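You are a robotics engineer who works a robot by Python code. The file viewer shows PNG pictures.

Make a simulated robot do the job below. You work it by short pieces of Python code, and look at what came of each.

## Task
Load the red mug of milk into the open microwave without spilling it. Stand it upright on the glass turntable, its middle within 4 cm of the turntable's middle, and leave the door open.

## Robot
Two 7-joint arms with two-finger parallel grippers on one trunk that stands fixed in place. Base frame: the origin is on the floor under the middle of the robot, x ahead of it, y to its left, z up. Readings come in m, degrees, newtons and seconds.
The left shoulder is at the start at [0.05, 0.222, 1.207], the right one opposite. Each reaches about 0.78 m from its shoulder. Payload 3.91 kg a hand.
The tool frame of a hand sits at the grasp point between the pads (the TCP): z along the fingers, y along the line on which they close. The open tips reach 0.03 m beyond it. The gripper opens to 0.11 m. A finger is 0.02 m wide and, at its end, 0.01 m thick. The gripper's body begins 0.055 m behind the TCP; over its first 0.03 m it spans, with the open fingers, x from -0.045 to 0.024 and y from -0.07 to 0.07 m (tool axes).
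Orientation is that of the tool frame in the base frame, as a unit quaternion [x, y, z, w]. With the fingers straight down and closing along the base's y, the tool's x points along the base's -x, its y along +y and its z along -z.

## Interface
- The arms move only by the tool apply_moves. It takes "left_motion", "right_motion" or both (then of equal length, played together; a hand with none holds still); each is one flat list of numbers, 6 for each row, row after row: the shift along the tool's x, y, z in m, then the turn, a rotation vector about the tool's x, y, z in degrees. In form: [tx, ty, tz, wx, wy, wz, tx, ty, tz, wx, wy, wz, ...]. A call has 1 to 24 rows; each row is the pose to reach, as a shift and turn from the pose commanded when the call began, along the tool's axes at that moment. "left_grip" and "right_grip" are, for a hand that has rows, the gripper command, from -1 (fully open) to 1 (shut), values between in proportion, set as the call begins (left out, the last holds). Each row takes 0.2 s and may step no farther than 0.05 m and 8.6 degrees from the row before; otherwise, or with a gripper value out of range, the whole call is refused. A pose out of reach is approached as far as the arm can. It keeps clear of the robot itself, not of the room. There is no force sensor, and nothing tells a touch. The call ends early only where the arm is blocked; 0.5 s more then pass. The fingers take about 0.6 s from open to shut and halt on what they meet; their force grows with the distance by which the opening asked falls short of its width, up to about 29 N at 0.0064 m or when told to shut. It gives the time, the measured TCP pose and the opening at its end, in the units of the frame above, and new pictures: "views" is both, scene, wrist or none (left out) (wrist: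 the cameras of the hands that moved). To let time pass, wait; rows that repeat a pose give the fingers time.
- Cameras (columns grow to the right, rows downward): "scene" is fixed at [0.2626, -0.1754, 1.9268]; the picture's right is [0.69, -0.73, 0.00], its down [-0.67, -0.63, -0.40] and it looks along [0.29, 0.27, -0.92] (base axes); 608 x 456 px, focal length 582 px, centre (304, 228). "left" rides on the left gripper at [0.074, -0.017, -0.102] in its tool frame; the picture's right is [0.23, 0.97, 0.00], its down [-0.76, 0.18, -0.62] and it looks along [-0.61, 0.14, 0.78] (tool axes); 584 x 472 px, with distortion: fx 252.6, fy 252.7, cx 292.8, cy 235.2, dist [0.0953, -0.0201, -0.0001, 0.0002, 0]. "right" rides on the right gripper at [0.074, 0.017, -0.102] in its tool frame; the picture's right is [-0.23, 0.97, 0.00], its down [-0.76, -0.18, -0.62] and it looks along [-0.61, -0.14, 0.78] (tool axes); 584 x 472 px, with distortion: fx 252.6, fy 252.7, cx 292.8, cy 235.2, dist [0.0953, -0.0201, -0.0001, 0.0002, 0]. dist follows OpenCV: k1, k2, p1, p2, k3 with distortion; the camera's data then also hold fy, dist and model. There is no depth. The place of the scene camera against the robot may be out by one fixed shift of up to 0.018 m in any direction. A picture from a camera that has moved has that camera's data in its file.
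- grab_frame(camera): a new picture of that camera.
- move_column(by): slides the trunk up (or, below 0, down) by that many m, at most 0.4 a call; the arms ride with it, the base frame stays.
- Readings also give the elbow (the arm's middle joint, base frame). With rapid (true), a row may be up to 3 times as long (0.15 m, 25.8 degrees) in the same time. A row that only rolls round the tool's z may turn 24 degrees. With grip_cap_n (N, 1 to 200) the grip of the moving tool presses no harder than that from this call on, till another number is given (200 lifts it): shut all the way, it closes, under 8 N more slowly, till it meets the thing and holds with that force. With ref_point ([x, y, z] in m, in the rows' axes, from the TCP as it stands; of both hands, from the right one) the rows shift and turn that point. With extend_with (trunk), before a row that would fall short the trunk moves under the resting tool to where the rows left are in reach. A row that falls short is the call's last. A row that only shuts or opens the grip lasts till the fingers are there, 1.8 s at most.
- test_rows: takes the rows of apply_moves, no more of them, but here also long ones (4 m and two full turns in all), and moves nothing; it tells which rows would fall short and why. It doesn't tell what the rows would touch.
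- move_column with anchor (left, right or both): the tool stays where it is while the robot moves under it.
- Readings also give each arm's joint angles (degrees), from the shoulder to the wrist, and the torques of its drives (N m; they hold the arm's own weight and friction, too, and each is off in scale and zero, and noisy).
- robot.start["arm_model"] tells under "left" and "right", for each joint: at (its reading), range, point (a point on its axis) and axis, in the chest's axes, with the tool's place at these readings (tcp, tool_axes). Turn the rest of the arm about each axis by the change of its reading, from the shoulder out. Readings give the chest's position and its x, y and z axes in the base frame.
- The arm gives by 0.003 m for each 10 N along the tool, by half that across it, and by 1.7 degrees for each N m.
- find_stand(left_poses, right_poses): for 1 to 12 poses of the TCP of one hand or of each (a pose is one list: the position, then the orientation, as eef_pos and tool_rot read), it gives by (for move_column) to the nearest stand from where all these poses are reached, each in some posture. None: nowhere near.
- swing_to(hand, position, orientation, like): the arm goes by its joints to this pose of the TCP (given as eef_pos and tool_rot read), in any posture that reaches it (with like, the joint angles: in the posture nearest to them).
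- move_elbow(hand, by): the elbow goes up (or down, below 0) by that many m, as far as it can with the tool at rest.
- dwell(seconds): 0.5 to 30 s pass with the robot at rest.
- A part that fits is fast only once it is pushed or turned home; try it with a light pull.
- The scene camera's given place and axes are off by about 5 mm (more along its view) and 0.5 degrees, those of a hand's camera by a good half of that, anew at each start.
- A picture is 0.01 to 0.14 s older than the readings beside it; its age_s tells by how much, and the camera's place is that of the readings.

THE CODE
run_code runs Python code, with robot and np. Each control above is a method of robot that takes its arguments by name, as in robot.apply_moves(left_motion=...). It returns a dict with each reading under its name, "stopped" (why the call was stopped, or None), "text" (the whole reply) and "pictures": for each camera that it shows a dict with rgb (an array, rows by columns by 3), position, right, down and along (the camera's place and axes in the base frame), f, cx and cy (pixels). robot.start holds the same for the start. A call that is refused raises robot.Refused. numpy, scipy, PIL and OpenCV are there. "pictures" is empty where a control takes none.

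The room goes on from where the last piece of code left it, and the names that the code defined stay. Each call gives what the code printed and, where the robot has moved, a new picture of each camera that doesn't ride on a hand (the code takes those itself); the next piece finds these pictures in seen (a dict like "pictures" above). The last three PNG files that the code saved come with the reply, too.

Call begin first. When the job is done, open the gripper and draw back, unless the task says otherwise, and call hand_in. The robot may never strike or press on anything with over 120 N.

Request:
begin()

```text
The code runs in /workdir/runs/start0.
clock: 0.0
left_eef_pos: [0.3207, 0.1207, 1.3027]
left_tool_rot: [0.0, 1.0, 0.0, 0.0]
left_opening: 0.1102
left_joint angles: [-31.5, 146.7, 74.7, 100.5, -39.6, 100.3, -114.8]
left_joint torques: [7.78, 1.25, 4.63, -3.84, 0.01, 0.01, 0.02]
left_elbow: [0.1892, 0.3716, 1.4243]
right_eef_pos: [0.266, -0.0854, 1.3173]
right_tool_rot: [0.0, 1.0, 0.0, 0.0]
right_opening: 0.11
right_joint angles: [125.9, 27.2, -67.5, 103.6, -45.4, 114.8, -86.6]
right_joint torques: [8.46, 0.07, 3.86, -3.74, -0.03, 0.01, 0.06]
right_elbow: [0.2664, -0.3403, 1.3748]
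trunk travel left (down, up): [-0.449, 0.033]
chest position: [0.0004, -0.0, 1.2081]
chest axes: [[1.0, 0.0, 0.0], [0.0, 1.0, 0.0], [0.0, 0.0, 1.0]]
at 0 s; pictures: scene
```

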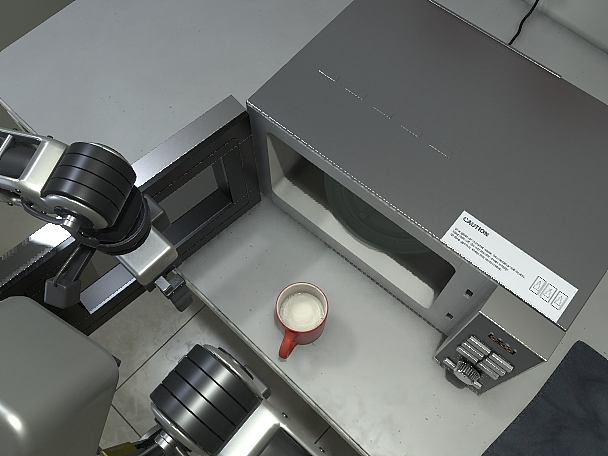

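```python
from PIL import Image
import json
print(robot.start.keys())
print(robot.start['arm_model'])
for c in ['scene','left','right']:
    r=robot.grab_frame(camera=c)
    p=r['pictures'][c]
    print(c,{k:v for k,v in p.items() if k!='rgb'})
    im=Image.fromarray(p['rgb']); im=im.resize((im.width*2,im.height*2),Image.LANCZOS); im.save(c+'.png')
print(r['text'])
```

```text
dict_keys(['stopped', 'text', 'clock', 'left_eef_pos', 'left_tool_rot', 'left_opening', 'left_joint angles', 'left_joint torques', 'left_elbow', 'right_eef_pos', 'right_tool_rot', 'right_opening', 'right_joint angles', 'right_joint torques', 'right_elbow', 'trunk travel left (down, up)', 'chest position', 'chest axes', 'pictures', 'arm_model'])
{'left': {'at': [-31.5, 146.67, 74.73, 100.48, -39.63, 100.3, -114.85], 'range': [[-66.0, 170.0], [-23.0, 147.0], [-147.0, 147.0], [2.0, 144.0], [-164.0, 164.0], [-115.0, 115.0], [-172.0, 172.0]], 'point': [[0.05, 0.1578, 0.0], [0.05, 0.2222, 0.0], [0.089, 0.2713, 0.0636], [0.19, 0.3696, 0.2183], [0.2385, 0.2952, 0.25], [0.3195, 0.1204, 0.2851], [0.3195, 0.1204, 0.2301]], 'axis': [[0.0, -1.0, 0.0], [0.8526, 0.0, -0.5226], [-0.4366, -0.5494, -0.7124], [0.7469, 0.22, -0.6275], [-0.4137, 0.8926, -0.1794], [0.9073, 0.4205, 0.0], [-0.0003, 0.0006, 1.0]], 'slides': [False, False, False, False, False, False, False], 'tcp': [0.3196, 0.1203, 0.0951], 'tool_axes': [[-1.0, -0.0004, -0.0003], [-0.0004, 1.0, -0.0006], [0.0003, -0.0006, -1.0]]}, 'right': {'at': [125.88, 27.25, -67.53, 103.59, -45.38, 114.79, -86.59], 'range': [[-66.0, 170.0], [-23.0, 147.0], [-147.0, 147.0], [2.0, 144.0], [-164.0, 164.0], [-115.0, 115.0], [-172.0, 172.0]], 'point': [[0.05, -0.1578, 0.0], [0.05, -0.2222, 0.0], [0.1143, -0.2631, 0.0465], [0.2667, -0.3421, 0.1662], [0.2763, -0.2636, 0.2176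], [0.2658, -0.0861, 0.2998], [0.2658, -0.0861, 0.2448]], 'axis': [[0.0, -1.0, 0.0], [0.5861, 0.0, -0.8102], [0.7203, -0.4579, 0.5211], [-0.6834, -0.3398, 0.6462], [-0.0538, 0.9061, 0.4196], [-0.9982, -0.0593, 0.0001], [-0.0001, 0.0003, -1.0]], 'slides': [False, False, False, False, False, False, False], 'tcp': [0.2658, -0.0861, 0.1098], 'tool_axes': [[-1.0, 0.0002, 0.0001], [0.0002, 1.0, 0.0003], [-0.0001, 0.0003, -1.0]]}}
scene {'position': array([ 0.2626, -0.1754,  1.9268]), 'right': array([ 0.6864, -0.7272,  0.    ]), 'down': array([-0.667 , -0.6296, -0.3983]), 'along': array([ 0.2896,  0.2734, -0.9173]), 'f': 582.0, 'cx': 304.0, 'cy': 228.0, 'age_s': 0.057}
left {'position': array([0.2451, 0.1041, 1.4039]), 'right': array([-2.278e-01,  9.737e-01, -3.000e-04]), 'down': array([0.7618, 0.1785, 0.6226]), 'along': array([ 0.6063,  0.1416, -0.7825]), 'f': 252.6, 'cx': 292.8, 'cy': 235.2, 'fy': 252.7, 'dist': array([ 0.0953, -0.0201, -0.0001,  0.0002,  0.    ]), 'model': 'radial', 'age_s': 0.035}
right {'position': array([ 0.1925, -0.0694,  1.4178]), 'right': array([0.2267, 0.974 , 0.0019]), 'down': array([ 0.7611, -0.1784,  0.6236]), 'along': array([ 0.6076, -0.14  , -0.7818]), 'f': 252.6, 'cx': 292.8, 'cy': 235.2, 'fy': 252.7, 'dist': array([ 0.0953, -0.0201, -0.0001,  0.0002,  0.    ]), 'model': 'radial', 'age_s': 0.041}
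taken
at 0 s; pictures: scene.png, left.png, right.png
```

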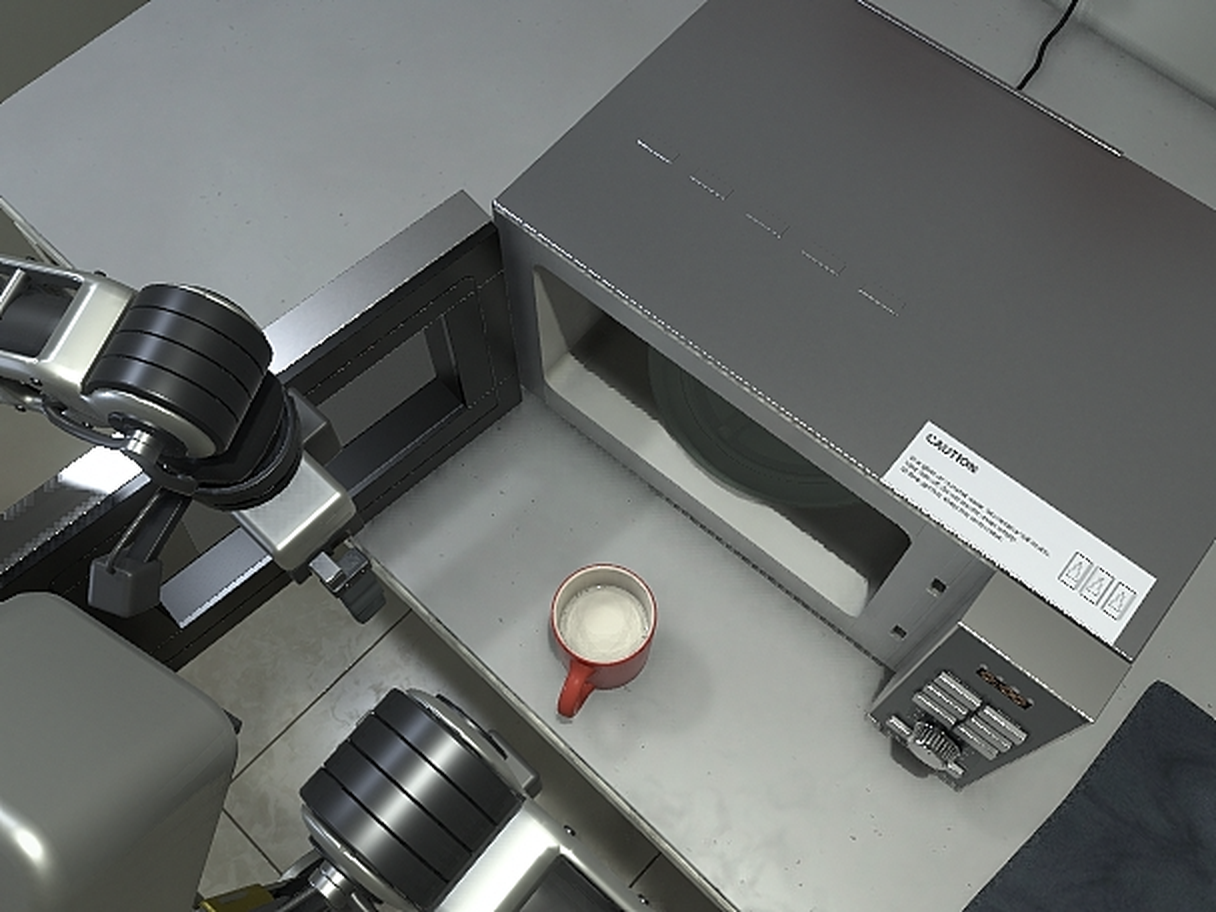

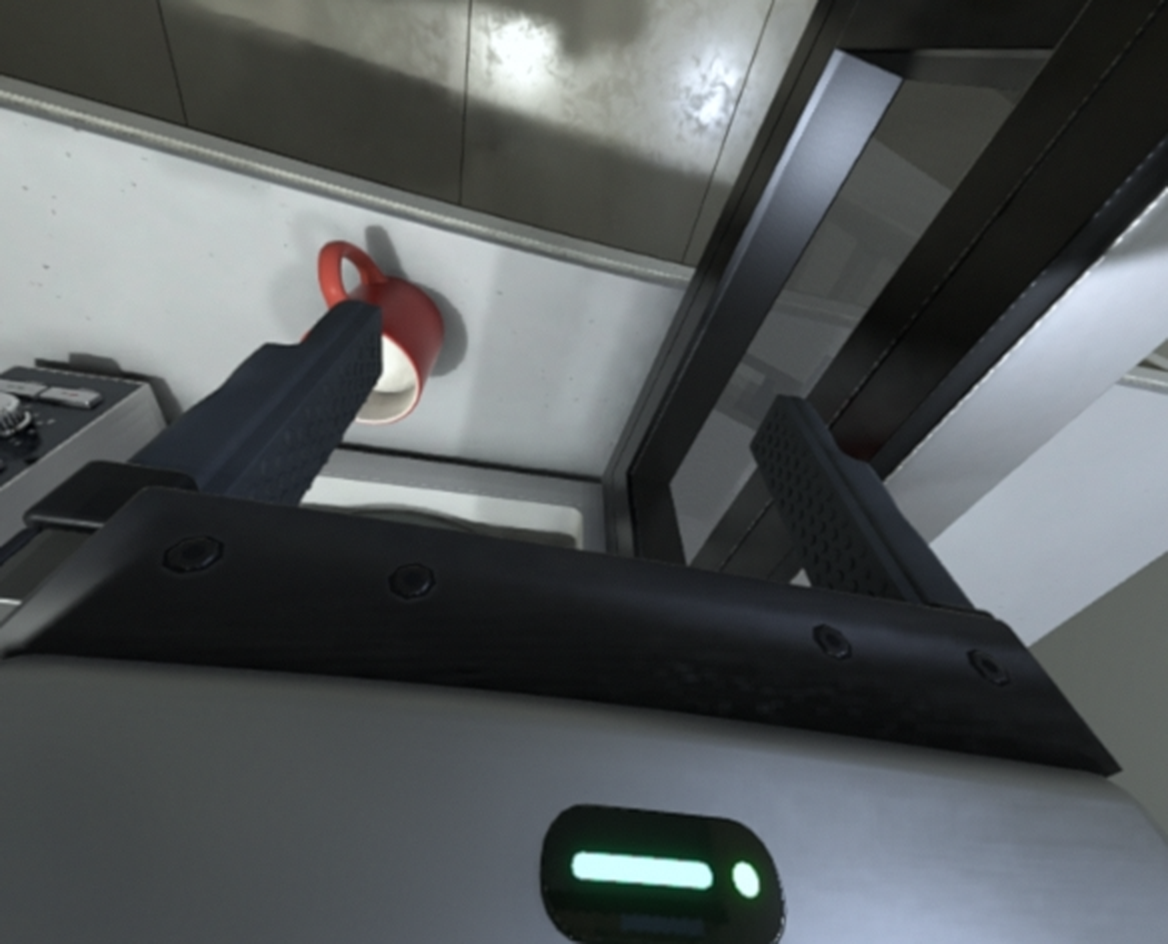

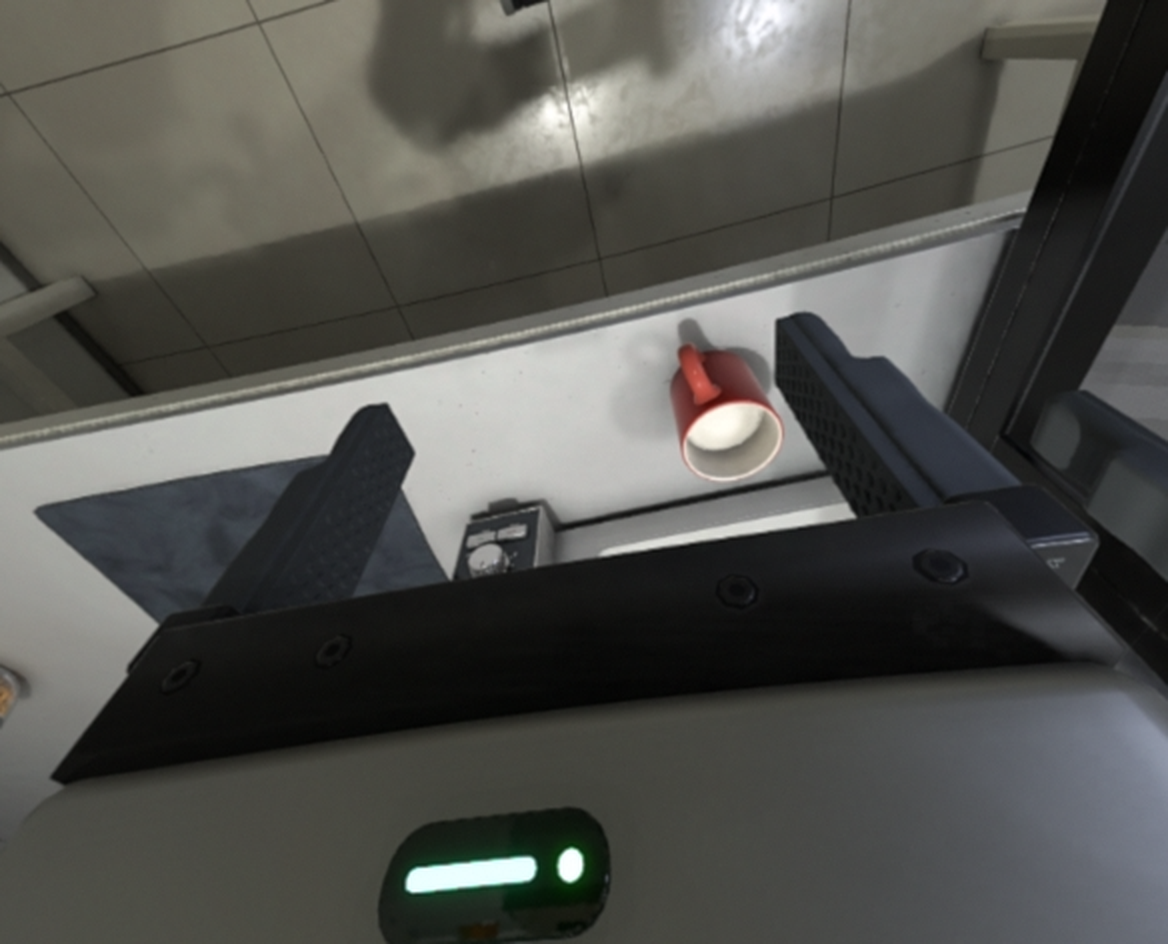

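```python
import cv2
from scipy.spatial.transform import Rotation as R
np.set_printoptions(precision=4,suppress=True)
P0={c:robot.grab_frame(camera=c)['pictures'][c] for c in ['scene','left','right']}
def ray(p,u,v):
    if 'dist' in p and p.get('dist') is not None:
        K=np.array([[p['f'],0,p['cx']],[0,p['fy'],p['cy']],[0,0,1]])
        x,y=cv2.undistortPointsIter(np.array([[[u,v]]],float),K,np.array(p['dist']),None,None,(3,100,1e-9))[0,0]
    else:
        x,y=(u-p['cx'])/p['f'],(v-p['cy'])/p['f']
    d=x*np.array(p['right'])+y*np.array(p['down'])+np.array(p['along'])
    return np.array(p['position']),d/np.linalg.norm(d)
def proj(p,X):
    X=np.atleast_2d(X)-p['position']
    c=np.stack([X@p['right'],X@p['down'],X@p['along']],1)
    x=c[:,0]/c[:,2];y=c[:,1]/c[:,2]
    if p.get('dist') is not None:
        k1,k2,p1,p2,k3=p['dist'];r2=x*x+y*y;s=1+k1*r2+k2*r2*r2+k3*r2**3
        x,y=x*s+2*p1*x*y+p2*(r2+2*x*x),y*s+p1*(r2+2*y*y)+2*p2*x*y
    return np.stack([x*p['f']+p['cx'],y*p.get('fy',p['f'])+p['cy']],1)
def tri(*obs):
    A=np.zeros((3,3));b=np.zeros(3);rs=[ray(*o) for o in obs]
    for o,d in rs:
        M=np.eye(3)-np.outer(d,d);A+=M;b+=M@o
    X=np.linalg.solve(A,b)
    return X,np.array([np.linalg.norm(np.cross(X-o,d)) for o,d in rs])
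def onp(p,u,v,ax,val):
    o,d=ray(p,u,v);return o+d*(val-o[ax])/d[ax]
def crop(p,box,s,name,gain=1.0,gamma=1.0):
    a=p['rgb'].astype(float)/255
    a=np.clip(a*gain,0,1)**gamma
    im=Image.fromarray((a*255).astype(np.uint8)).crop(box);im=im.resize((im.width*s,im.height*s),Image.BICUBIC);im.save(name)
S,L,Rr=P0['scene'],P0['left'],P0['right']
print('rim',tri((S,302,307),(Rr,365.5,219.5)))
print('handle',tri((S,283,356),(Rr,343,173),(L,167,121)))
print('mw corner BL',tri((S,262,195),(L,302,240)))
print('panel corner',tri((S,434,358),(Rr,272,250.5),(L,74,191)))
crop(S,(250,260,350,370),8,'a.png')
crop(Rr,(310,150,410,250),8,'b.png')
crop(S,(230,90,520,400),4,'c.png',1.5,0.7)
```

```text
rim (array([ 0.4284, -0.0141,  1.1085]), array([0.0009, 0.0009]))
handle (array([ 0.37  , -0.0326,  1.0555]), array([0.0058, 0.0032, 0.0036]))
mw corner BL (array([0.5428, 0.1902, 1.0276]), array([0.0021, 0.0021]))
panel corner (array([ 0.5333, -0.1972,  1.0165]), array([0.0068, 0.0037, 0.0036]))
at 0 s; pictures: a.png, b.png, c.png
```

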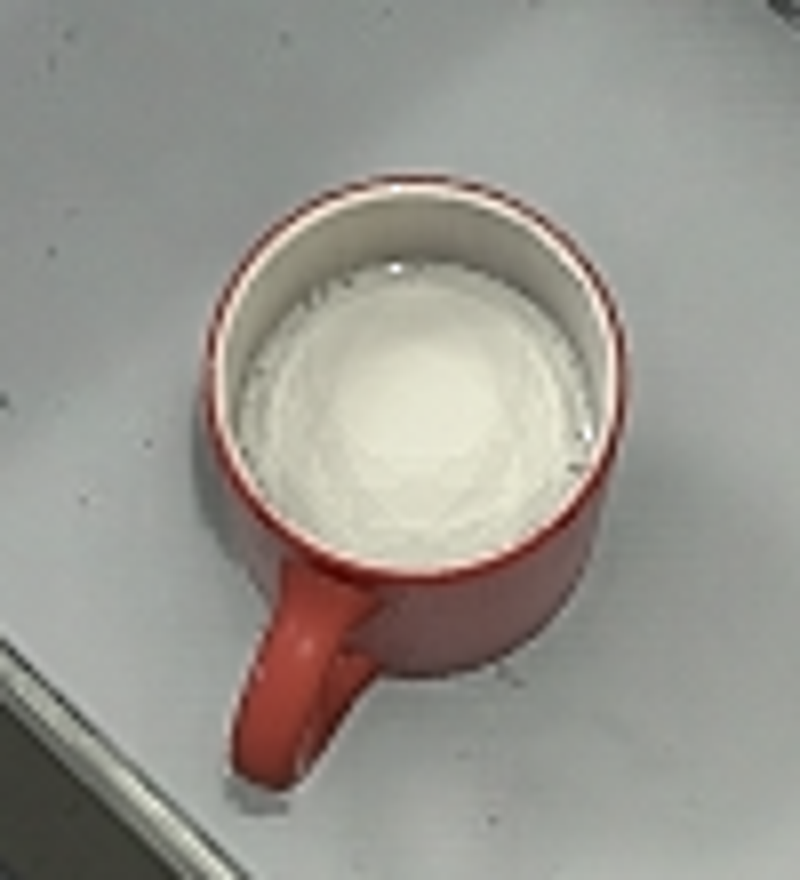

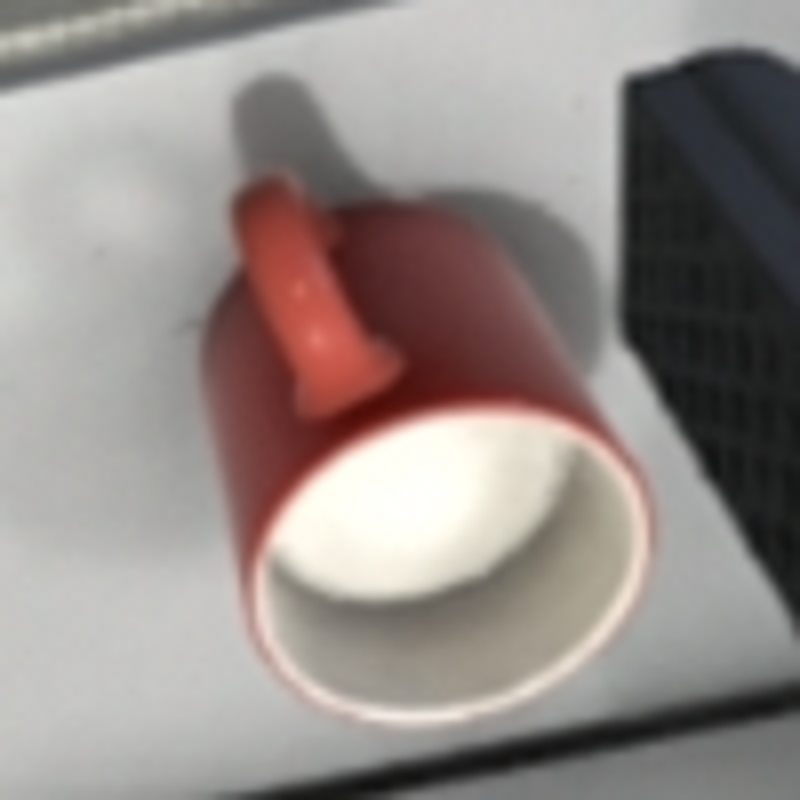

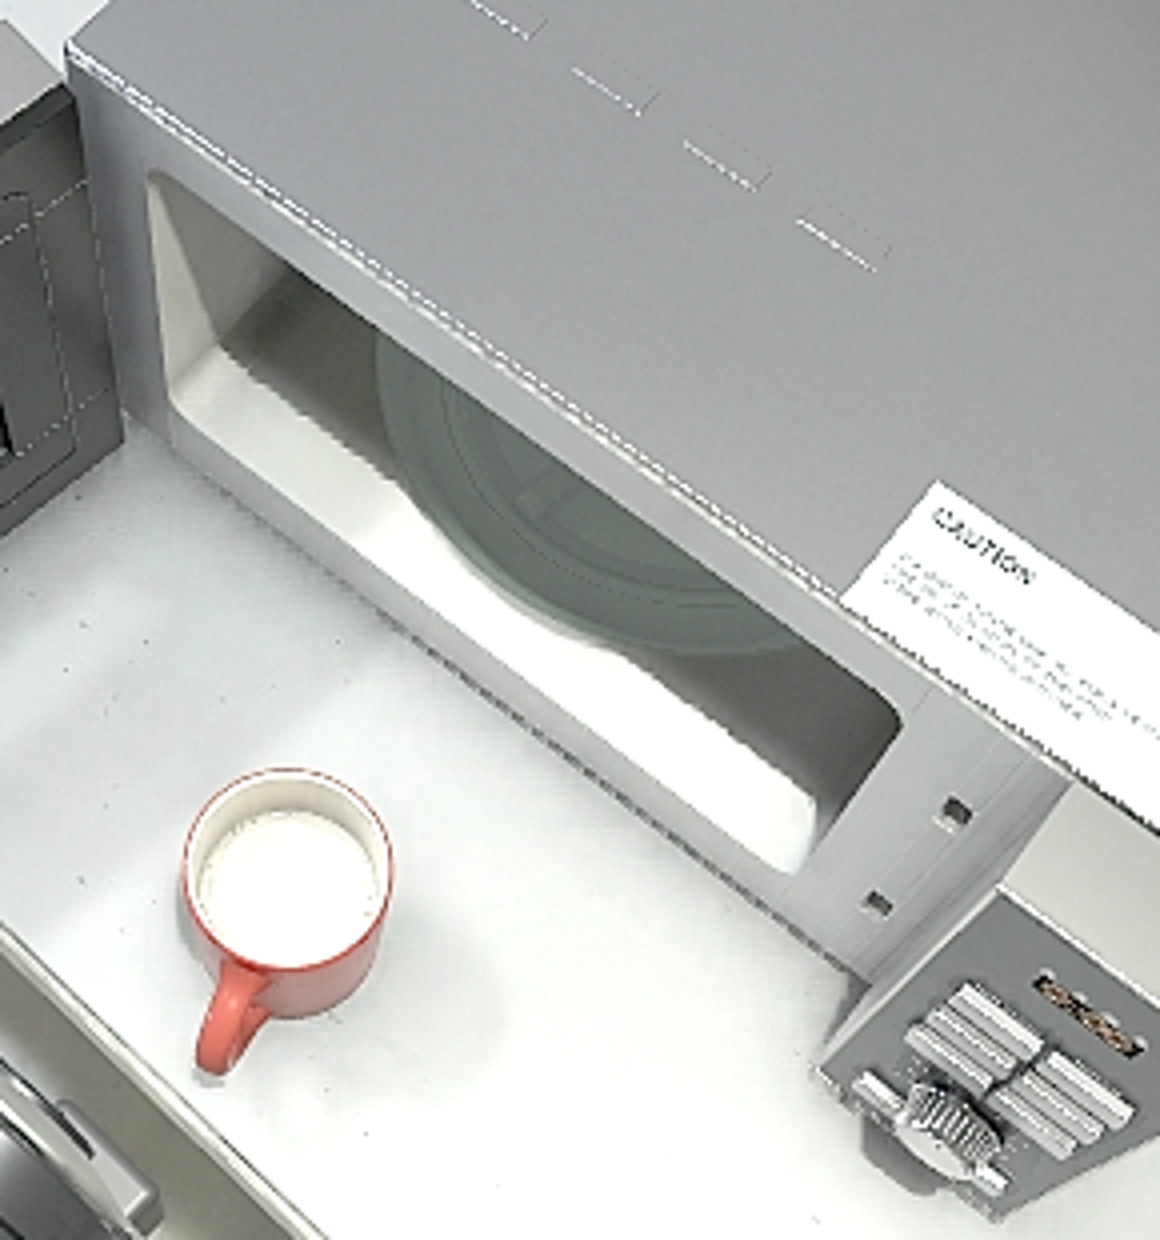

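```python
def c4(u,v): return (230+u/4-.5,90+v/4-.5)
zt=1.02
A=onp(S,*c4(125,410),2,zt);B=onp(S,*c4(865,985),2,zt)
print(A,B)
d=(B-A)/np.linalg.norm(B-A);n=np.array([-d[1],d[0],0]);print(n,np.degrees(np.arctan2(n[1],n[0])))
def onpl(p,u,v,A,n):
    o,d=ray(p,u,v);return o+d*((A-o)@n)/(d@n)
for nm,q in dict(TL=(148,168),BL=(172,412),TR=(905,712),BR=(797,880),topL=(68,45)).items():
    print(nm,onpl(S,*c4(*q),A,n))
for z in [1.0,1.01,1.02]:
    print('edge',onp(S,180,272,2,z),onp(S,368,455,2,z),onp(Rr,250,168,2,z),onp(L,200,105,2,z))
print('door top',[onp(S,u,v,2,1.27) for u,v in [(232,95),(247,108),(0,256),(0,292)]])
print('door bottom',[onp(S,u,v,2,1.02) for u,v in [(261,201),(88,335)]])
pts=np.array([onp(S,*c4(*q),2,1.07) for q in [(377,350),(385,430),(420,510),(500,590),(600,640),(700,657),(790,650)]])
def fitc(p):
    M=np.c_[2*p[:,:2],np.ones(len(p))];s=np.linalg.lstsq(M,(p[:,:2]**2).sum(1),rcond=None)[0];return s[:2],np.sqrt(s[2]+s[0]**2+s[1]**2)
print(fitc(pts))
```

```text
[0.5469 0.1968 1.02  ] [ 0.5676 -0.194   1.02  ]
[0.9986 0.0528 0.    ] 3.0293944662595877
TL [0.5485 0.1657 1.243 ]
BL [0.5485 0.167  1.056 ]
TR [ 0.565  -0.1461  1.2521]
BR [ 0.5652 -0.1495  1.0691]
topL [0.5468 0.1979 1.2849]
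edge [0.3535 0.1971 1.    ] [ 0.3533 -0.2204  1.    ] [ 0.3554 -0.1827  1.    ] [ 0.3587 -0.0045  1.    ]
edge [0.3525 0.193  1.01  ] [ 0.3523 -0.22    1.01  ] [ 0.3515 -0.1799  1.01  ] [ 0.3559 -0.0018  1.01  ]
edge [0.3515 0.189  1.02  ] [ 0.3513 -0.2195  1.02  ] [ 0.3476 -0.1772  1.02  ] [0.3531 0.0009 1.02  ]
door top [array([0.5465, 0.2278, 1.27  ]), array([0.5456, 0.1977, 1.27  ]), array([0.1917, 0.2615, 1.27  ]), array([0.1654, 0.2237, 1.27  ])]
door bottom [array([0.5348, 0.1841, 1.02  ]), array([0.1822, 0.216 , 1.02  ])]
(array([0.7062, 0.0204]), np.float64(0.12972133559446905))
at 0 s; pictures: none, as the robot has not moved
```

```python
from scipy.optimize import least_squares
AM=robot.start['arm_model']
def fk(hand,q,chest=np.array([0.0004,0,1.2081])):
    m=AM[hand];Rm=np.eye(3);t=np.zeros(3);pts=[]
    for i in range(7):
        p=np.array(m['point'][i]);a=np.array(m['axis'][i]);a=a/np.linalg.norm(a)
        pts.append(Rm@p+t+chest)
        Ri=R.from_rotvec(a*np.radians(q[i]-m['at'][i])).as_matrix()
        t=t+Rm@(p-Ri@p);Rm=Rm@Ri
    return Rm@np.array(m['tcp'])+t+chest,Rm@np.array(m['tool_axes']).T,np.array(pts)
def ori(yaw,pitch=0,roll=0):
    # pitch>0 : fingers down; camera on top
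    base=np.array([[0,0,1],[0,-1,0],[1,0,0]],float).T
    return R.from_euler('ZYX',[yaw,pitch,roll],degrees=True)*R.from_matrix(base)
def iks(hand,pos,rot,n=40,chest=np.array([0.0004,0,1.2081])):
    rg=np.array(AM[hand]['range']);out=[];rs=np.random.RandomState(0)
    for k in range(n):
        q0=rs.uniform(rg[:,0]+1,rg[:,1]-1)
        def f(q):
            p,M,_=fk(hand,q,chest);return np.r_[(p-pos)*5,(R.from_matrix(M)*rot.inv()).as_rotvec()]
        s=least_squares(f,q0,bounds=(rg[:,0],rg[:,1]),max_nfev=60)
        if s.cost<1e-7: out.append(s.x)
    return out
print(ori(0).as_matrix())
for pos,yaw in [((0.41,-0.02,1.06),15),((0.69,0.015,1.135),10)]:
    print(pos)
    sol=iks('right',np.array(pos),ori(yaw),30)
    for q in sorted(sol,key=lambda q:fk('right',q)[2][3][2]):
        print(np.round(q),fk('right',q)[2][3])
print(robot.find_stand(right_poses=[[0.41,-0.02,1.06,*ori(15).as_quat()],[0.33,-0.04,1.06,*ori(15).as_quat()],[0.69,0.015,1.135,*ori(10).as_quat()]])['text'])
```

```text
[[ 0.  0.  1.]
 [ 0. -1.  0.]
 [ 1.  0.  0.]]
(0.41, -0.02, 1.06)
[  -5.    4.  -40.  132.  -40.  -42. -149.] [ 0.0377 -0.2282  0.9102]
[ -15.   -9.  -33.  132.  -29.  -33. -172.] [-0.0088 -0.1636  0.9217]
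[-15. -10. -33. 132. 152.  32.   7.] [-0.0103 -0.161   0.9226]
[  11.   18.  -54.  132.  -45.  -57. -128.] [ 0.1152 -0.3005  0.9277]
[ 13.  20. -56. 132. 135.  59.  54.] [ 0.1237 -0.3065  0.9316]
[  14.   21.  -57.  132.  -45.  -60. -124.] [ 0.1307 -0.3113  0.935 ]
[  15.   21.  -58.  132.  -45.  -61. -123.] [ 0.1347 -0.3139  0.9371]
[  19.   23.  -61.  132.  -45.  -64. -120.] [ 0.1498 -0.323   0.9456]
[-23. -23. -28. 132.  -9. -27. 158.] [-0.0396 -0.099   0.9518]
[ 23.  25. -65. 132. 136.  67.  64.] [ 0.1676 -0.3324  0.957 ]
[  25.   26.  -67.  132.  -44.  -68. -115.] [ 0.1745 -0.3358  0.9618]
[  27.   26.  -68.  132.  -44.  -69. -114.] [ 0.1799 -0.3382  0.9657]
[  37.   29.  -78.  132.  -42.  -76. -106.] [ 0.2161 -0.3506  0.996 ]
[ 57.  30. -96. 132. -37. -87. -92.] [ 0.2728 -0.3543  1.0596]
[  73.   27. -111.  132.  150.   96.  100.] [ 0.3106 -0.3387  1.1206]
(0.69, 0.015, 1.135)
[  45.  -16.  -20.   70.  -29.  -32. -151.] [ 0.2653 -0.1355  1.0203]
[  43.  -21.  -12.   70.  -28.  -29. -162.] [ 0.2539 -0.1099  1.0212]
[  47.  -12.  -26.   70.  -29.  -34. -144.] [ 0.2742 -0.1541  1.023 ]
[ 51.  -5. -36.  70. 152.  38.  48.] [ 0.2893 -0.1838  1.0337]
[  58.    2.  -51.   70.  -24.  -42. -117.] [ 0.3093 -0.2188  1.06  ]
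[  62.    5.  -58.   70.  -22.  -44. -111.] [ 0.3177 -0.2317  1.0762]
[  63.    6.  -61.   70.  -22.  -45. -108.] [ 0.3207 -0.2359  1.0828]
[  66.    7.  -65.   70.  -20.  -46. -104.] [ 0.325  -0.2417  1.0934]
[  67.    8.  -68.   70.  -19.  -46. -102.] [ 0.3273 -0.2446  1.0996]
[ 71.   9. -73.  70. -18. -48. -98.] [ 0.3323 -0.2502  1.1149]
[ 73.  10. -78.  70. 164.  48.  86.] [ 0.3357 -0.2533  1.1268]
[ 78.  10. -86.  70. -13. -50. -88.] [ 0.3406 -0.2565  1.1484]
[ 81.  11. -90.  70. -12. -50. -84.] [ 0.3429 -0.257   1.1614]
by: 0.0
at 0 s; pictures: scene
```

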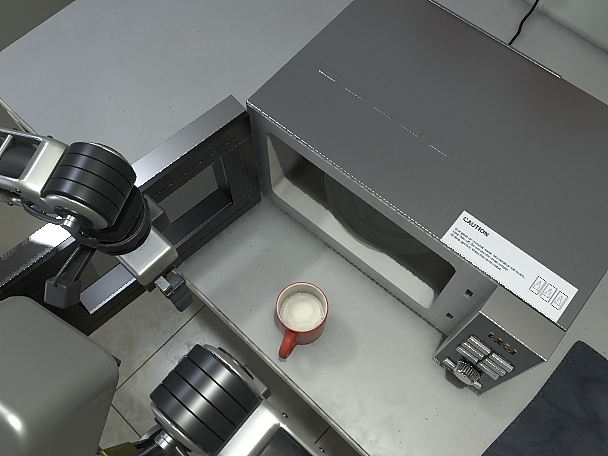

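```python
from scipy.spatial.transform import Slerp
last=robot.start
CMD={h:(np.array(last[h+'_eef_pos']),R.from_quat(last[h+'_tool_rot'])) for h in ['left','right']}
def rows_to(hand,wps,step=0.03,rstep=6,smooth=False):
    p0,r0=CMD[hand];rows=[];pa,ra=p0,r0
    for pb,rb in wps:
        pb=np.array(pb,float);rb=ra if rb is None else rb
        n=max(1,int(np.ceil(max(np.linalg.norm(pb-pa)/step,np.degrees((rb*ra.inv()).magnitude())/rstep)*(1.57 if smooth else 1))))
        sl=Slerp([0,1],R.concatenate([ra,rb]))
        for i in range(1,n+1):
            s=i/n
            if smooth: s=(1-np.cos(np.pi*s))/2
            rows.append((pa+(pb-pa)*s,sl(min(s,1))))
        pa,ra=pb,rb
    return rows
def flat(hand,rows):
    p0,r0=CMD[hand]
    return [float(x) for p,r in rows for x in np.r_[r0.inv().apply(p-p0),np.degrees((r0.inv()*r).as_rotvec())]]
def status(r,hand):
    p=np.array(r[hand+'_eef_pos']);ro=R.from_quat(r[hand+'_tool_rot'])
    e=(ro*ori(0).inv()).as_euler('ZYX',degrees=True)
    print(hand,'t',r['clock'],'pos',p,'ypr',np.round(e,1),'open',r[hand+'_opening'],'stopped',r['stopped'],'\n  q',r[hand+'_joint angles'],'tq',r[hand+'_joint torques'],'elbow',r[hand+'_elbow'],'chest',r['chest position'])
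def go(hand,wps,step=0.03,rstep=6,smooth=False,**kw):
    global last
    rows=rows_to(hand,wps,step,rstep,smooth)
    for i in range(0,len(rows),24):
        ch=rows[i:i+24]
        r=robot.apply_moves(**{hand+'_motion':flat(hand,ch)},**kw);last=r
        if r['stopped'] or np.linalg.norm(np.array(r[hand+'_eef_pos'])-ch[-1][0])>0.008:
            print('!!',r['text']);CMD[hand]=(np.array(r[hand+'_eef_pos']),R.from_quat(r[hand+'_tool_rot']));status(r,hand);raise RuntimeError('short')
        CMD[hand]=ch[-1]
    status(r,hand);return r
def test(hand,wps):
    print(robot.test_rows(**{hand+'_motion':flat(hand,rows_to(hand,wps,0.15,25))})['text'])
def snap(c,name=None,s=2,gain=1,gamma=1):
    p=robot.grab_frame(camera=c)['pictures'][c]
    crop(p,(0,0,p['rgb'].shape[1],p['rgb'].shape[0]),s,(name or c)+'.png',gain,gamma);return p
test('left',[((0.32,0.14,1.37),None)])
r0=CMD['right'][1]
for sg in [1,-1]:
    test('right',[((0.30,-0.14,1.28),r0*R.from_euler('z',sg*90,degrees=True)),((0.32,-0.14,1.27),ori(10,90)),((0.40,-0.12,1.26),ori(10,0))])
sol=iks('right',np.array([0.40,-0.10,1.25]),ori(10),20)
for q in sorted(sol,key=lambda q:fk('right',q)[2][3][2]): print(np.round(q),fk('right',q)[2][3])
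```

```text
left hand would fall short: row 1 (row 1: joint 2, 6 at its end (1 is at the shoulder); short by 0.012 m and 0.0 degrees; another posture of the arm reaches the last pose; with extend_with the robot looks for a place from which the rows are in reach)
right hand would fall short: row 12 (row 12: joint 4 at its end (1 is at the shoulder); short by 0.021 m and 33.0 degrees; the last pose is in reach with the trunk moved by -0.1 m; with extend_with the robot looks for a place from which the rows are in reach)
right hand would fall short: row 4, 5, 6, 7, 8, 12 (row 4: joint 6, 7 at its end (1 is at the shoulder); short by 0.01 m and 12.0 degrees; the last pose is in reach with the trunk moved by -0.1 m; with extend_with the robot looks for a place from which the rows are in reach)
at 0 s; pictures: scene
```

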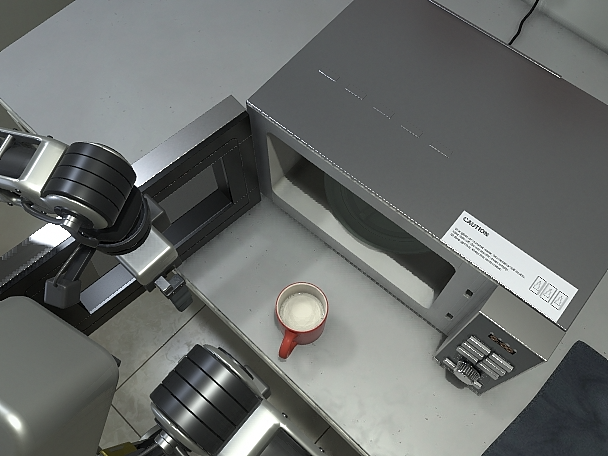

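```python
test('left',[((0.33,0.12,1.345),None)])
test('right',[((0.31,-0.12,1.30),r0*R.from_euler('z',90,degrees=True)),((0.34,-0.12,1.28),ori(5,90)),((0.40,-0.08,1.25),ori(5,45)),((0.44,-0.03,1.21),ori(5,0))])
for pos,yaw in [((0.44,-0.03,1.21),5),((0.40,-0.02,1.15),15),((0.36,-0.035,1.06),15),((0.34,-0.04,1.06),15)]:
    print(pos)
    sol=iks('right',np.array(pos),ori(yaw),10)
    for q in sorted(sol,key=lambda q:fk('right',q)[2][3][2]): print(np.round(q),fk('right',q)[2][3])
    print(robot.find_stand(right_poses=[[*pos,*ori(yaw).as_quat()]])['text'])
```

```text
left hand would fall short: row 1 (row 1: joint 2 at its end (1 is at the shoulder); short by 0.024 m and 0.0 degrees; another posture of the arm reaches the last pose; with extend_with the robot looks for a place from which the rows are in reach)
every row is in reach
(0.44, -0.03, 1.21)
[ 15. -22. -37. 134. 141.  69.   7.] [ 0.1378 -0.1012  0.9499]
[  42.    6.  -51.  134.  -29.  -91. -140.] [ 0.2574 -0.2381  0.994 ]
[  61.   18.  -66.  134.  -18. -101. -120.] [ 0.3064 -0.2949  1.0735]
[  63.   19.  -68.  134.  -16. -101. -117.] [ 0.3111 -0.3004  1.0861]
by: 0.0
(0.4, -0.02, 1.15)
[   2.   -9.  -41.  141.  -31.  -60. -169.] [ 0.0761 -0.165   0.9165]
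[   9.   -1.  -45.  141.  -32.  -66. -158.] [ 0.1134 -0.2052  0.9171]
[ 10.  -0. -45. 141. 148.  66.  22.] [ 0.1145 -0.2063  0.9173]
[  15.    5.  -48.  141.  -33.  -70. -151.] [ 0.1407 -0.2323  0.924 ]
[ 40.  21. -66. 141. 151.  86.  56.] [ 0.241  -0.3131  0.9975]
[  54.   25.  -76.  141.  -25.  -91. -113.] [ 0.2761 -0.3324  1.0472]
by: 0.0
(0.36, -0.035, 1.06)
[ -19.    3.  -41.  140.  -43.  -37. -154.] [-0.0331 -0.2269  0.9218]
[   0.   21.  -55.  140.  -52.  -57. -129.] [ 0.0635 -0.3127  0.9242]
[  13.   27.  -66.  140.  -52.  -67. -120.] [ 0.118  -0.3418  0.9434]
[  14.   28.  -67.  140.  -52.  -68. -119.] [ 0.125  -0.3448  0.9466]
[  21.   30.  -73.  140.  -51.  -74. -115.] [ 0.152  -0.3543  0.9607]
by: 0.0
(0.34, -0.04, 1.06)
[ -24.    4.  -42.  143.  -47.  -35. -153.] [-0.0584 -0.2323  0.9306]
[   5.   26.  -64.  143.  -56.  -64. -123.] [ 0.0822 -0.339   0.9355]
[  10.   28.  -68.  143.  -56.  -68. -120.] [ 0.1039 -0.3479  0.943 ]
[  20.   31.  -76.  143.  -55.  -76. -114.] [ 0.1436 -0.36    0.9606]
[ 28.  33. -83. 143. 127.  82.  70.] [ 0.1751 -0.3655  0.9781]
[  48.   32. -100.  143.  -49.  -95.  -99.] [ 0.242  -0.3632  1.0282]
by: 0.0
at 0 s; pictures: scene
```

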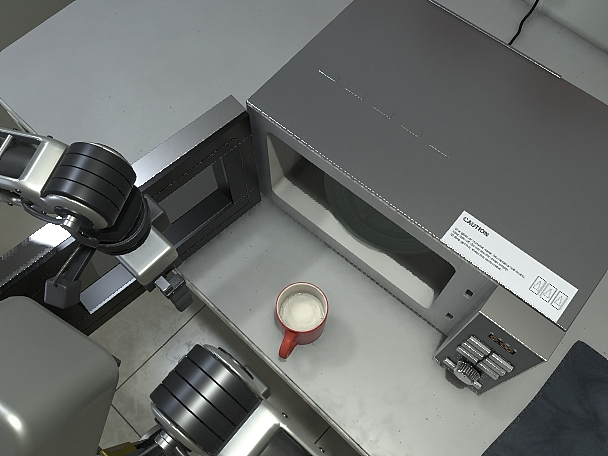

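```python
r=robot.move_column(by=0.03);print(r['text'])
for h in CMD: CMD[h]=(CMD[h][0]+np.array([0,0,0.03]),CMD[h][1])
wps=[((0.31,-0.13,1.32),r0*R.from_euler('z',90,degrees=True)),((0.34,-0.13,1.30),ori(5,90)),((0.40,-0.08,1.26),ori(5,45))]
test('right',wps+[((0.44,-0.03,1.21),ori(5,0))])
go('right',wps,step=0.03,rstep=8)
p1=snap('right')
```

```text
clock: 1.1
left_eef_pos: [0.3203, 0.1198, 1.3327]
left_tool_rot: [0.0, 1.0, 0.0, 0.0]
left_opening: 0.1102
left_joint angles: [-31.6, 146.6, 74.8, 100.6, -39.7, 100.3, -114.8]
left_joint torques: [8.3, 1.62, 4.92, -4.16, 0.08, 0.09, -0.02]
left_elbow: [0.188, 0.3707, 1.4559]
right_eef_pos: [0.2656, -0.0858, 1.3471]
right_tool_rot: [0.0, 1.0, 0.0, 0.0]
right_opening: 0.11
right_joint angles: [125.8, 27.3, -67.5, 103.7, -45.4, 114.8, -86.5]
right_joint torques: [8.93, -0.31, 3.91, -3.87, 0.03, 0.12, 0.02]
right_elbow: [0.2683, -0.3407, 1.4021]
trunk travel left (down, up): [-0.479, 0.003]
chest position: [0.0007, -0.0001, 1.2378]
chest axes: [[1.0, 0.0, 0.0], [0.0, 1.0, 0.0], [0.0, 0.0, 1.0]]
every row is in reach
right t 7.7 pos [ 0.3995 -0.0797  1.2596] ypr [ 5.  44.9  0.3] open 0.11 stopped None 
  q [150.6, 31.3, -115.1, 127.1, -89.2, 65.1, 89.4] tq [7.3, 0.15, 3.62, -4.51, -0.68, 0.0, 0.03] elbow [0.1852, -0.3611, 1.4618] chest [-0.0009, -0.0005, 1.2368]
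at 8 s; pictures: scene, right.png
```

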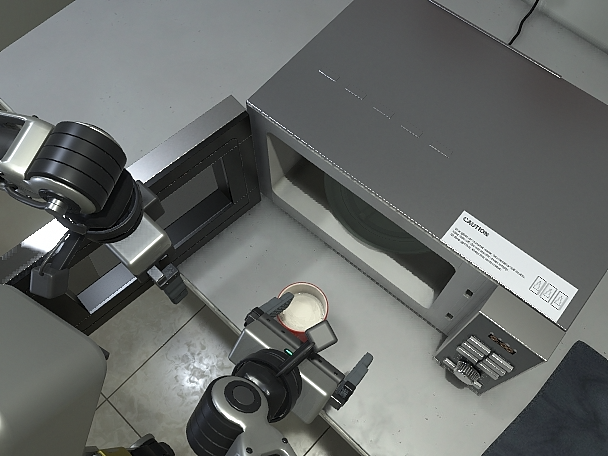

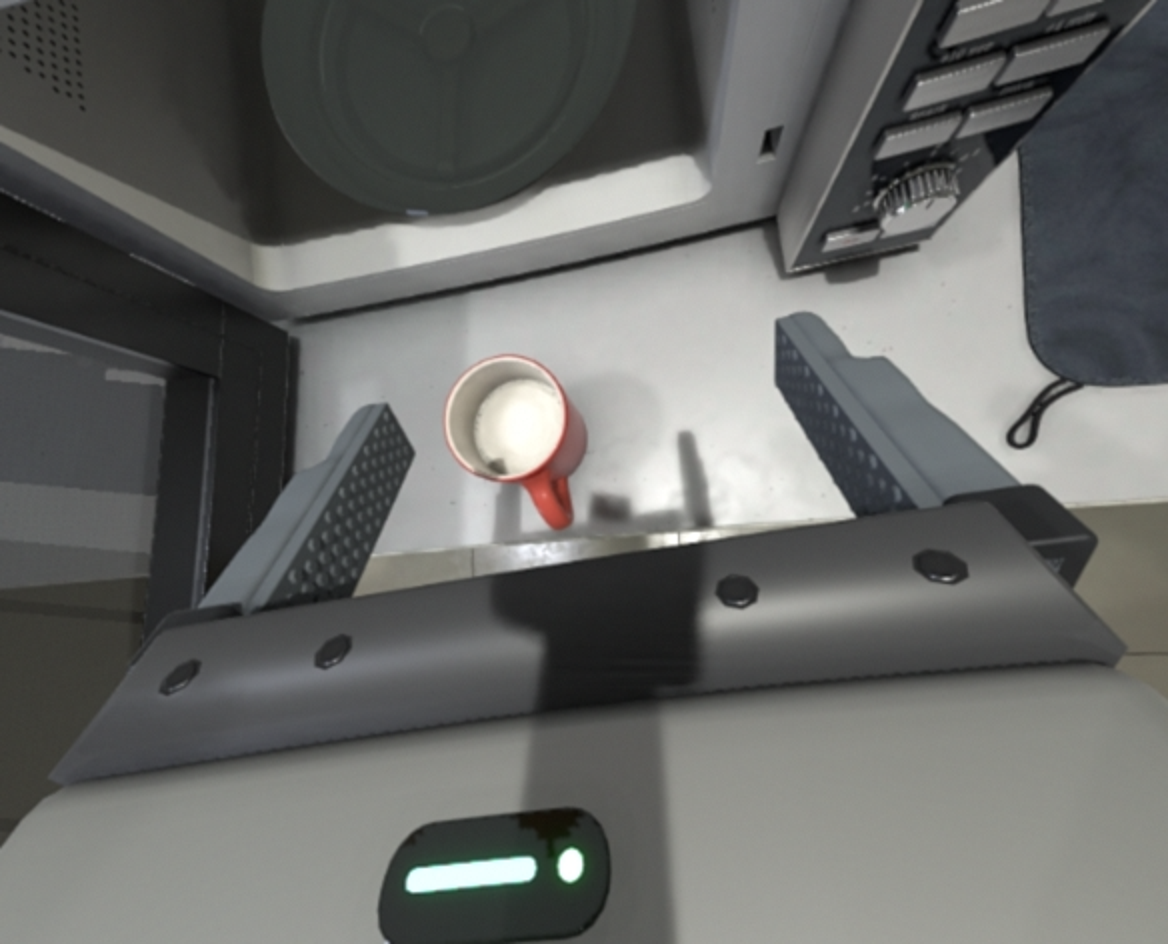

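```python
go('right',[((0.42,-0.05,1.23),ori(5,22))],step=0.03,rstep=6)
p2=snap('right','r2',gain=1.3,gamma=0.7)
go('right',[((0.44,-0.03,1.19),ori(5,0))],step=0.03,rstep=6)
p3=snap('right','r3',gain=1.3,gamma=0.7)
l3=snap('left')
```

```text
right t 9.1 pos [ 0.4182 -0.0512  1.2296] ypr [ 5.  22.1  0.1] open 0.11 stopped None 
  q [145.0, 18.4, -121.4, 135.8, -127.6, 72.3, 124.4] tq [8.62, 1.41, 3.34, -3.98, -0.68, 0.46, 0.0] elbow [0.2238, -0.3026, 1.465] chest [-0.0007, -0.0009, 1.2366]
right t 10.4 pos [ 0.4409 -0.03    1.1899] ypr [ 4.9 -0.2 -0. ] open 0.11 stopped None 
  q [130.9, 1.2, -133.0, 132.8, -155.7, 97.6, 145.4] tq [9.94, 1.87, 2.84, -2.51, -0.49, 0.86, 0.02] elbow [0.2864, -0.2148, 1.4196] chest [-0.0008, -0.0008, 1.2364]
at 10 s; pictures: scene, r2.png, r3.png, left.png
```

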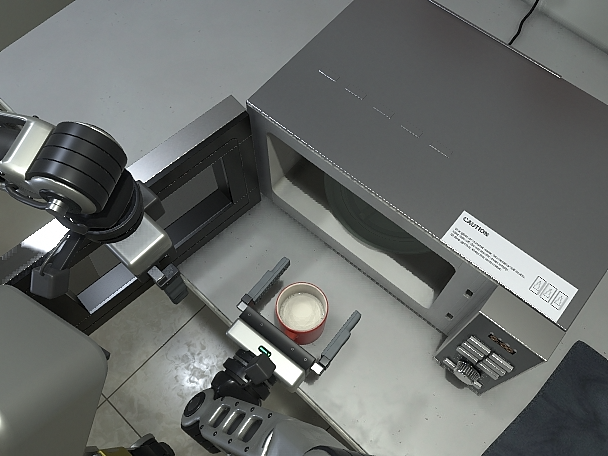

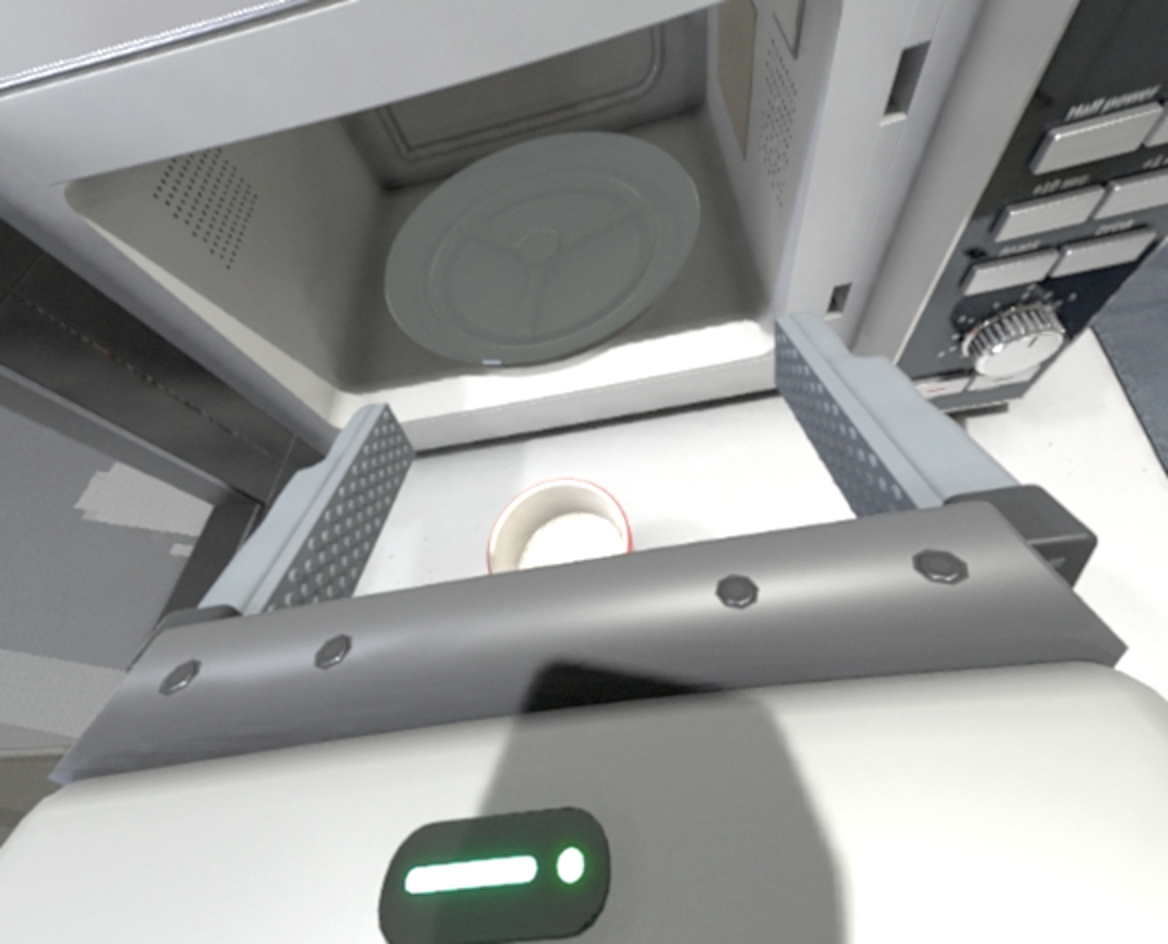

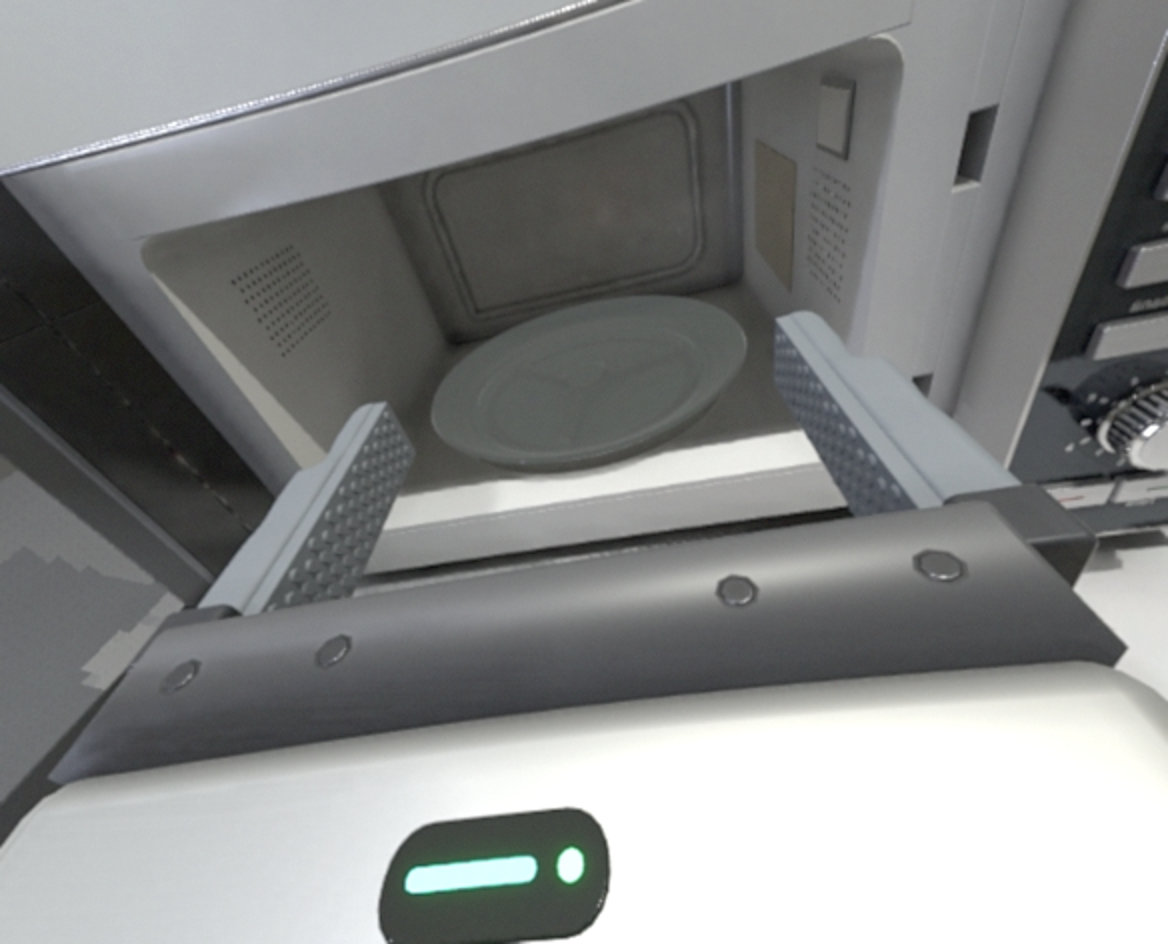

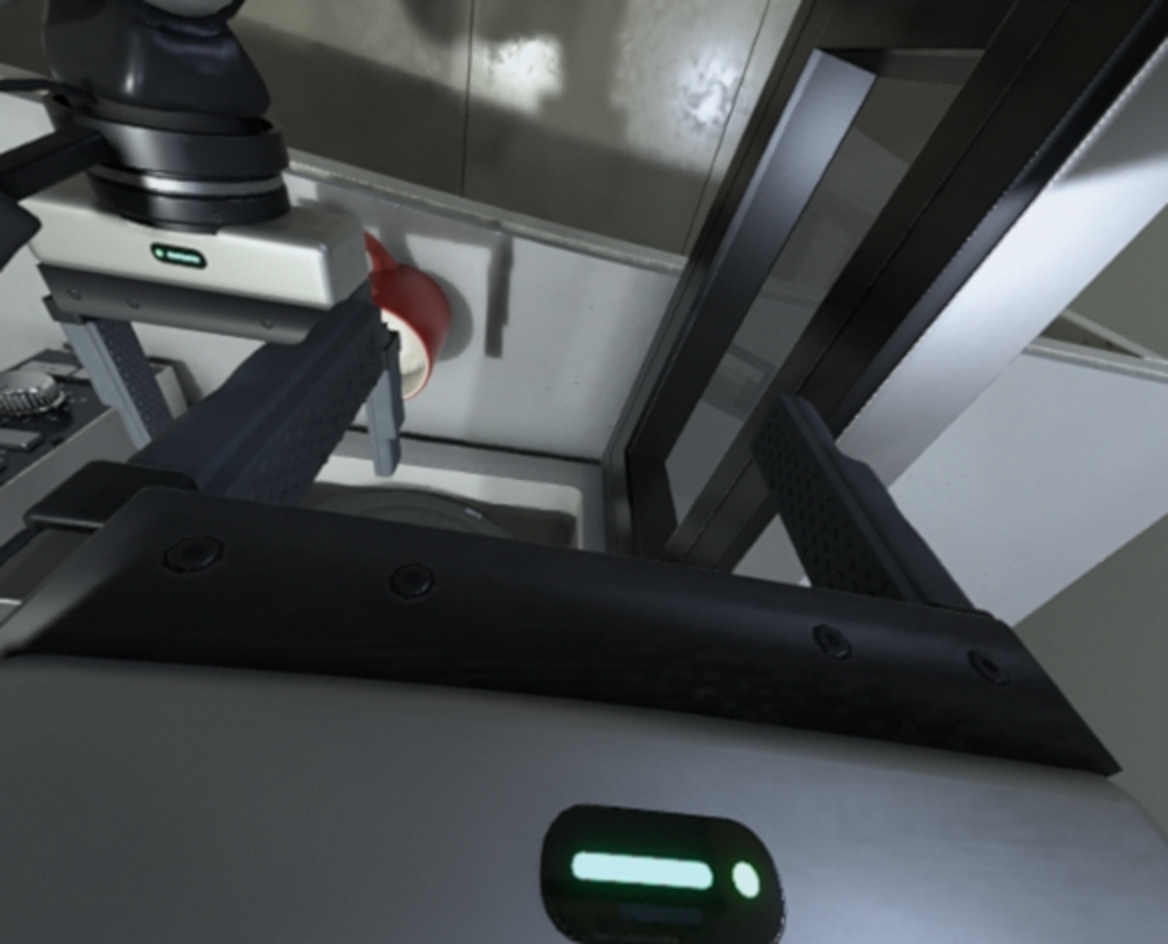

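```python
def h2(u,v): return (u/2-.25,v/2-.25)
print('hub',tri((p1,*h2(446,32)),(p2,*h2(537,247)),(p3,*h2(583,374))))
print('TL',tri((p2,*h2(62,184)),(p3,*h2(138,240)),(S,*c4(146,165))))
print('BR',tri((p1,*h2(712,195)),(S,*c4(797,880))))
print('latch low',tri((p1,*h2(772,141)),(p2,*h2(839,299)),(S,*c4(877,905))))
print('latch hi',tri((p2,*h2(907,80)),(p3,*h2(977,146)),(S,*c4(955,812))))
print('backL',tri((p2,*h2(385,190)),(p3,*h2(452,343))))
print('backR',tri((p2,*h2(704,108)),(p3,*h2(745,283))))
crop(p1,(200,160,310,280),8,'a.png')
crop(p2,(180,50,370,200),6,'b.png',2,0.8)
crop(p3,(200,130,390,260),6,'c.png',2,0.8)
test('right',[((0.41,-0.02,1.17),ori(15)),((0.41,-0.02,1.06),ori(15)),((0.42,-0.01,1.14),ori(10)),((0.69,0.015,1.14),ori(10))])
```

```text
hub (array([0.7357, 0.0281, 1.0577]), array([0.0007, 0.0005, 0.001 ]))
TL (array([0.5551, 0.161 , 1.2443]), array([0.0067, 0.0032, 0.0086]))
BR (array([ 0.562 , -0.1446,  1.0887]), array([0.0065, 0.0065]))
latch low (array([ 0.5701, -0.1705,  1.1091]), array([0.0049, 0.0052, 0.0093]))
latch hi (array([ 0.576 , -0.1711,  1.2024]), array([0.0054, 0.0043, 0.0071]))
backL (array([0.8666, 0.1951, 1.056 ]), array([0.0001, 0.0001]))
backR (array([ 0.9007, -0.1293,  1.0445]), array([0.0012, 0.0012]))
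right hand would fall short: row 2, 4, 5 (row 2: joint 3, 5 at its end (1 is at the shoulder); short by 0.06 m and 0.0 degrees; another posture of the arm reaches the last pose; with extend_with the robot looks for a place from which the rows are in reach)
at 10 s; pictures: scene, a.png, b.png, c.png
```

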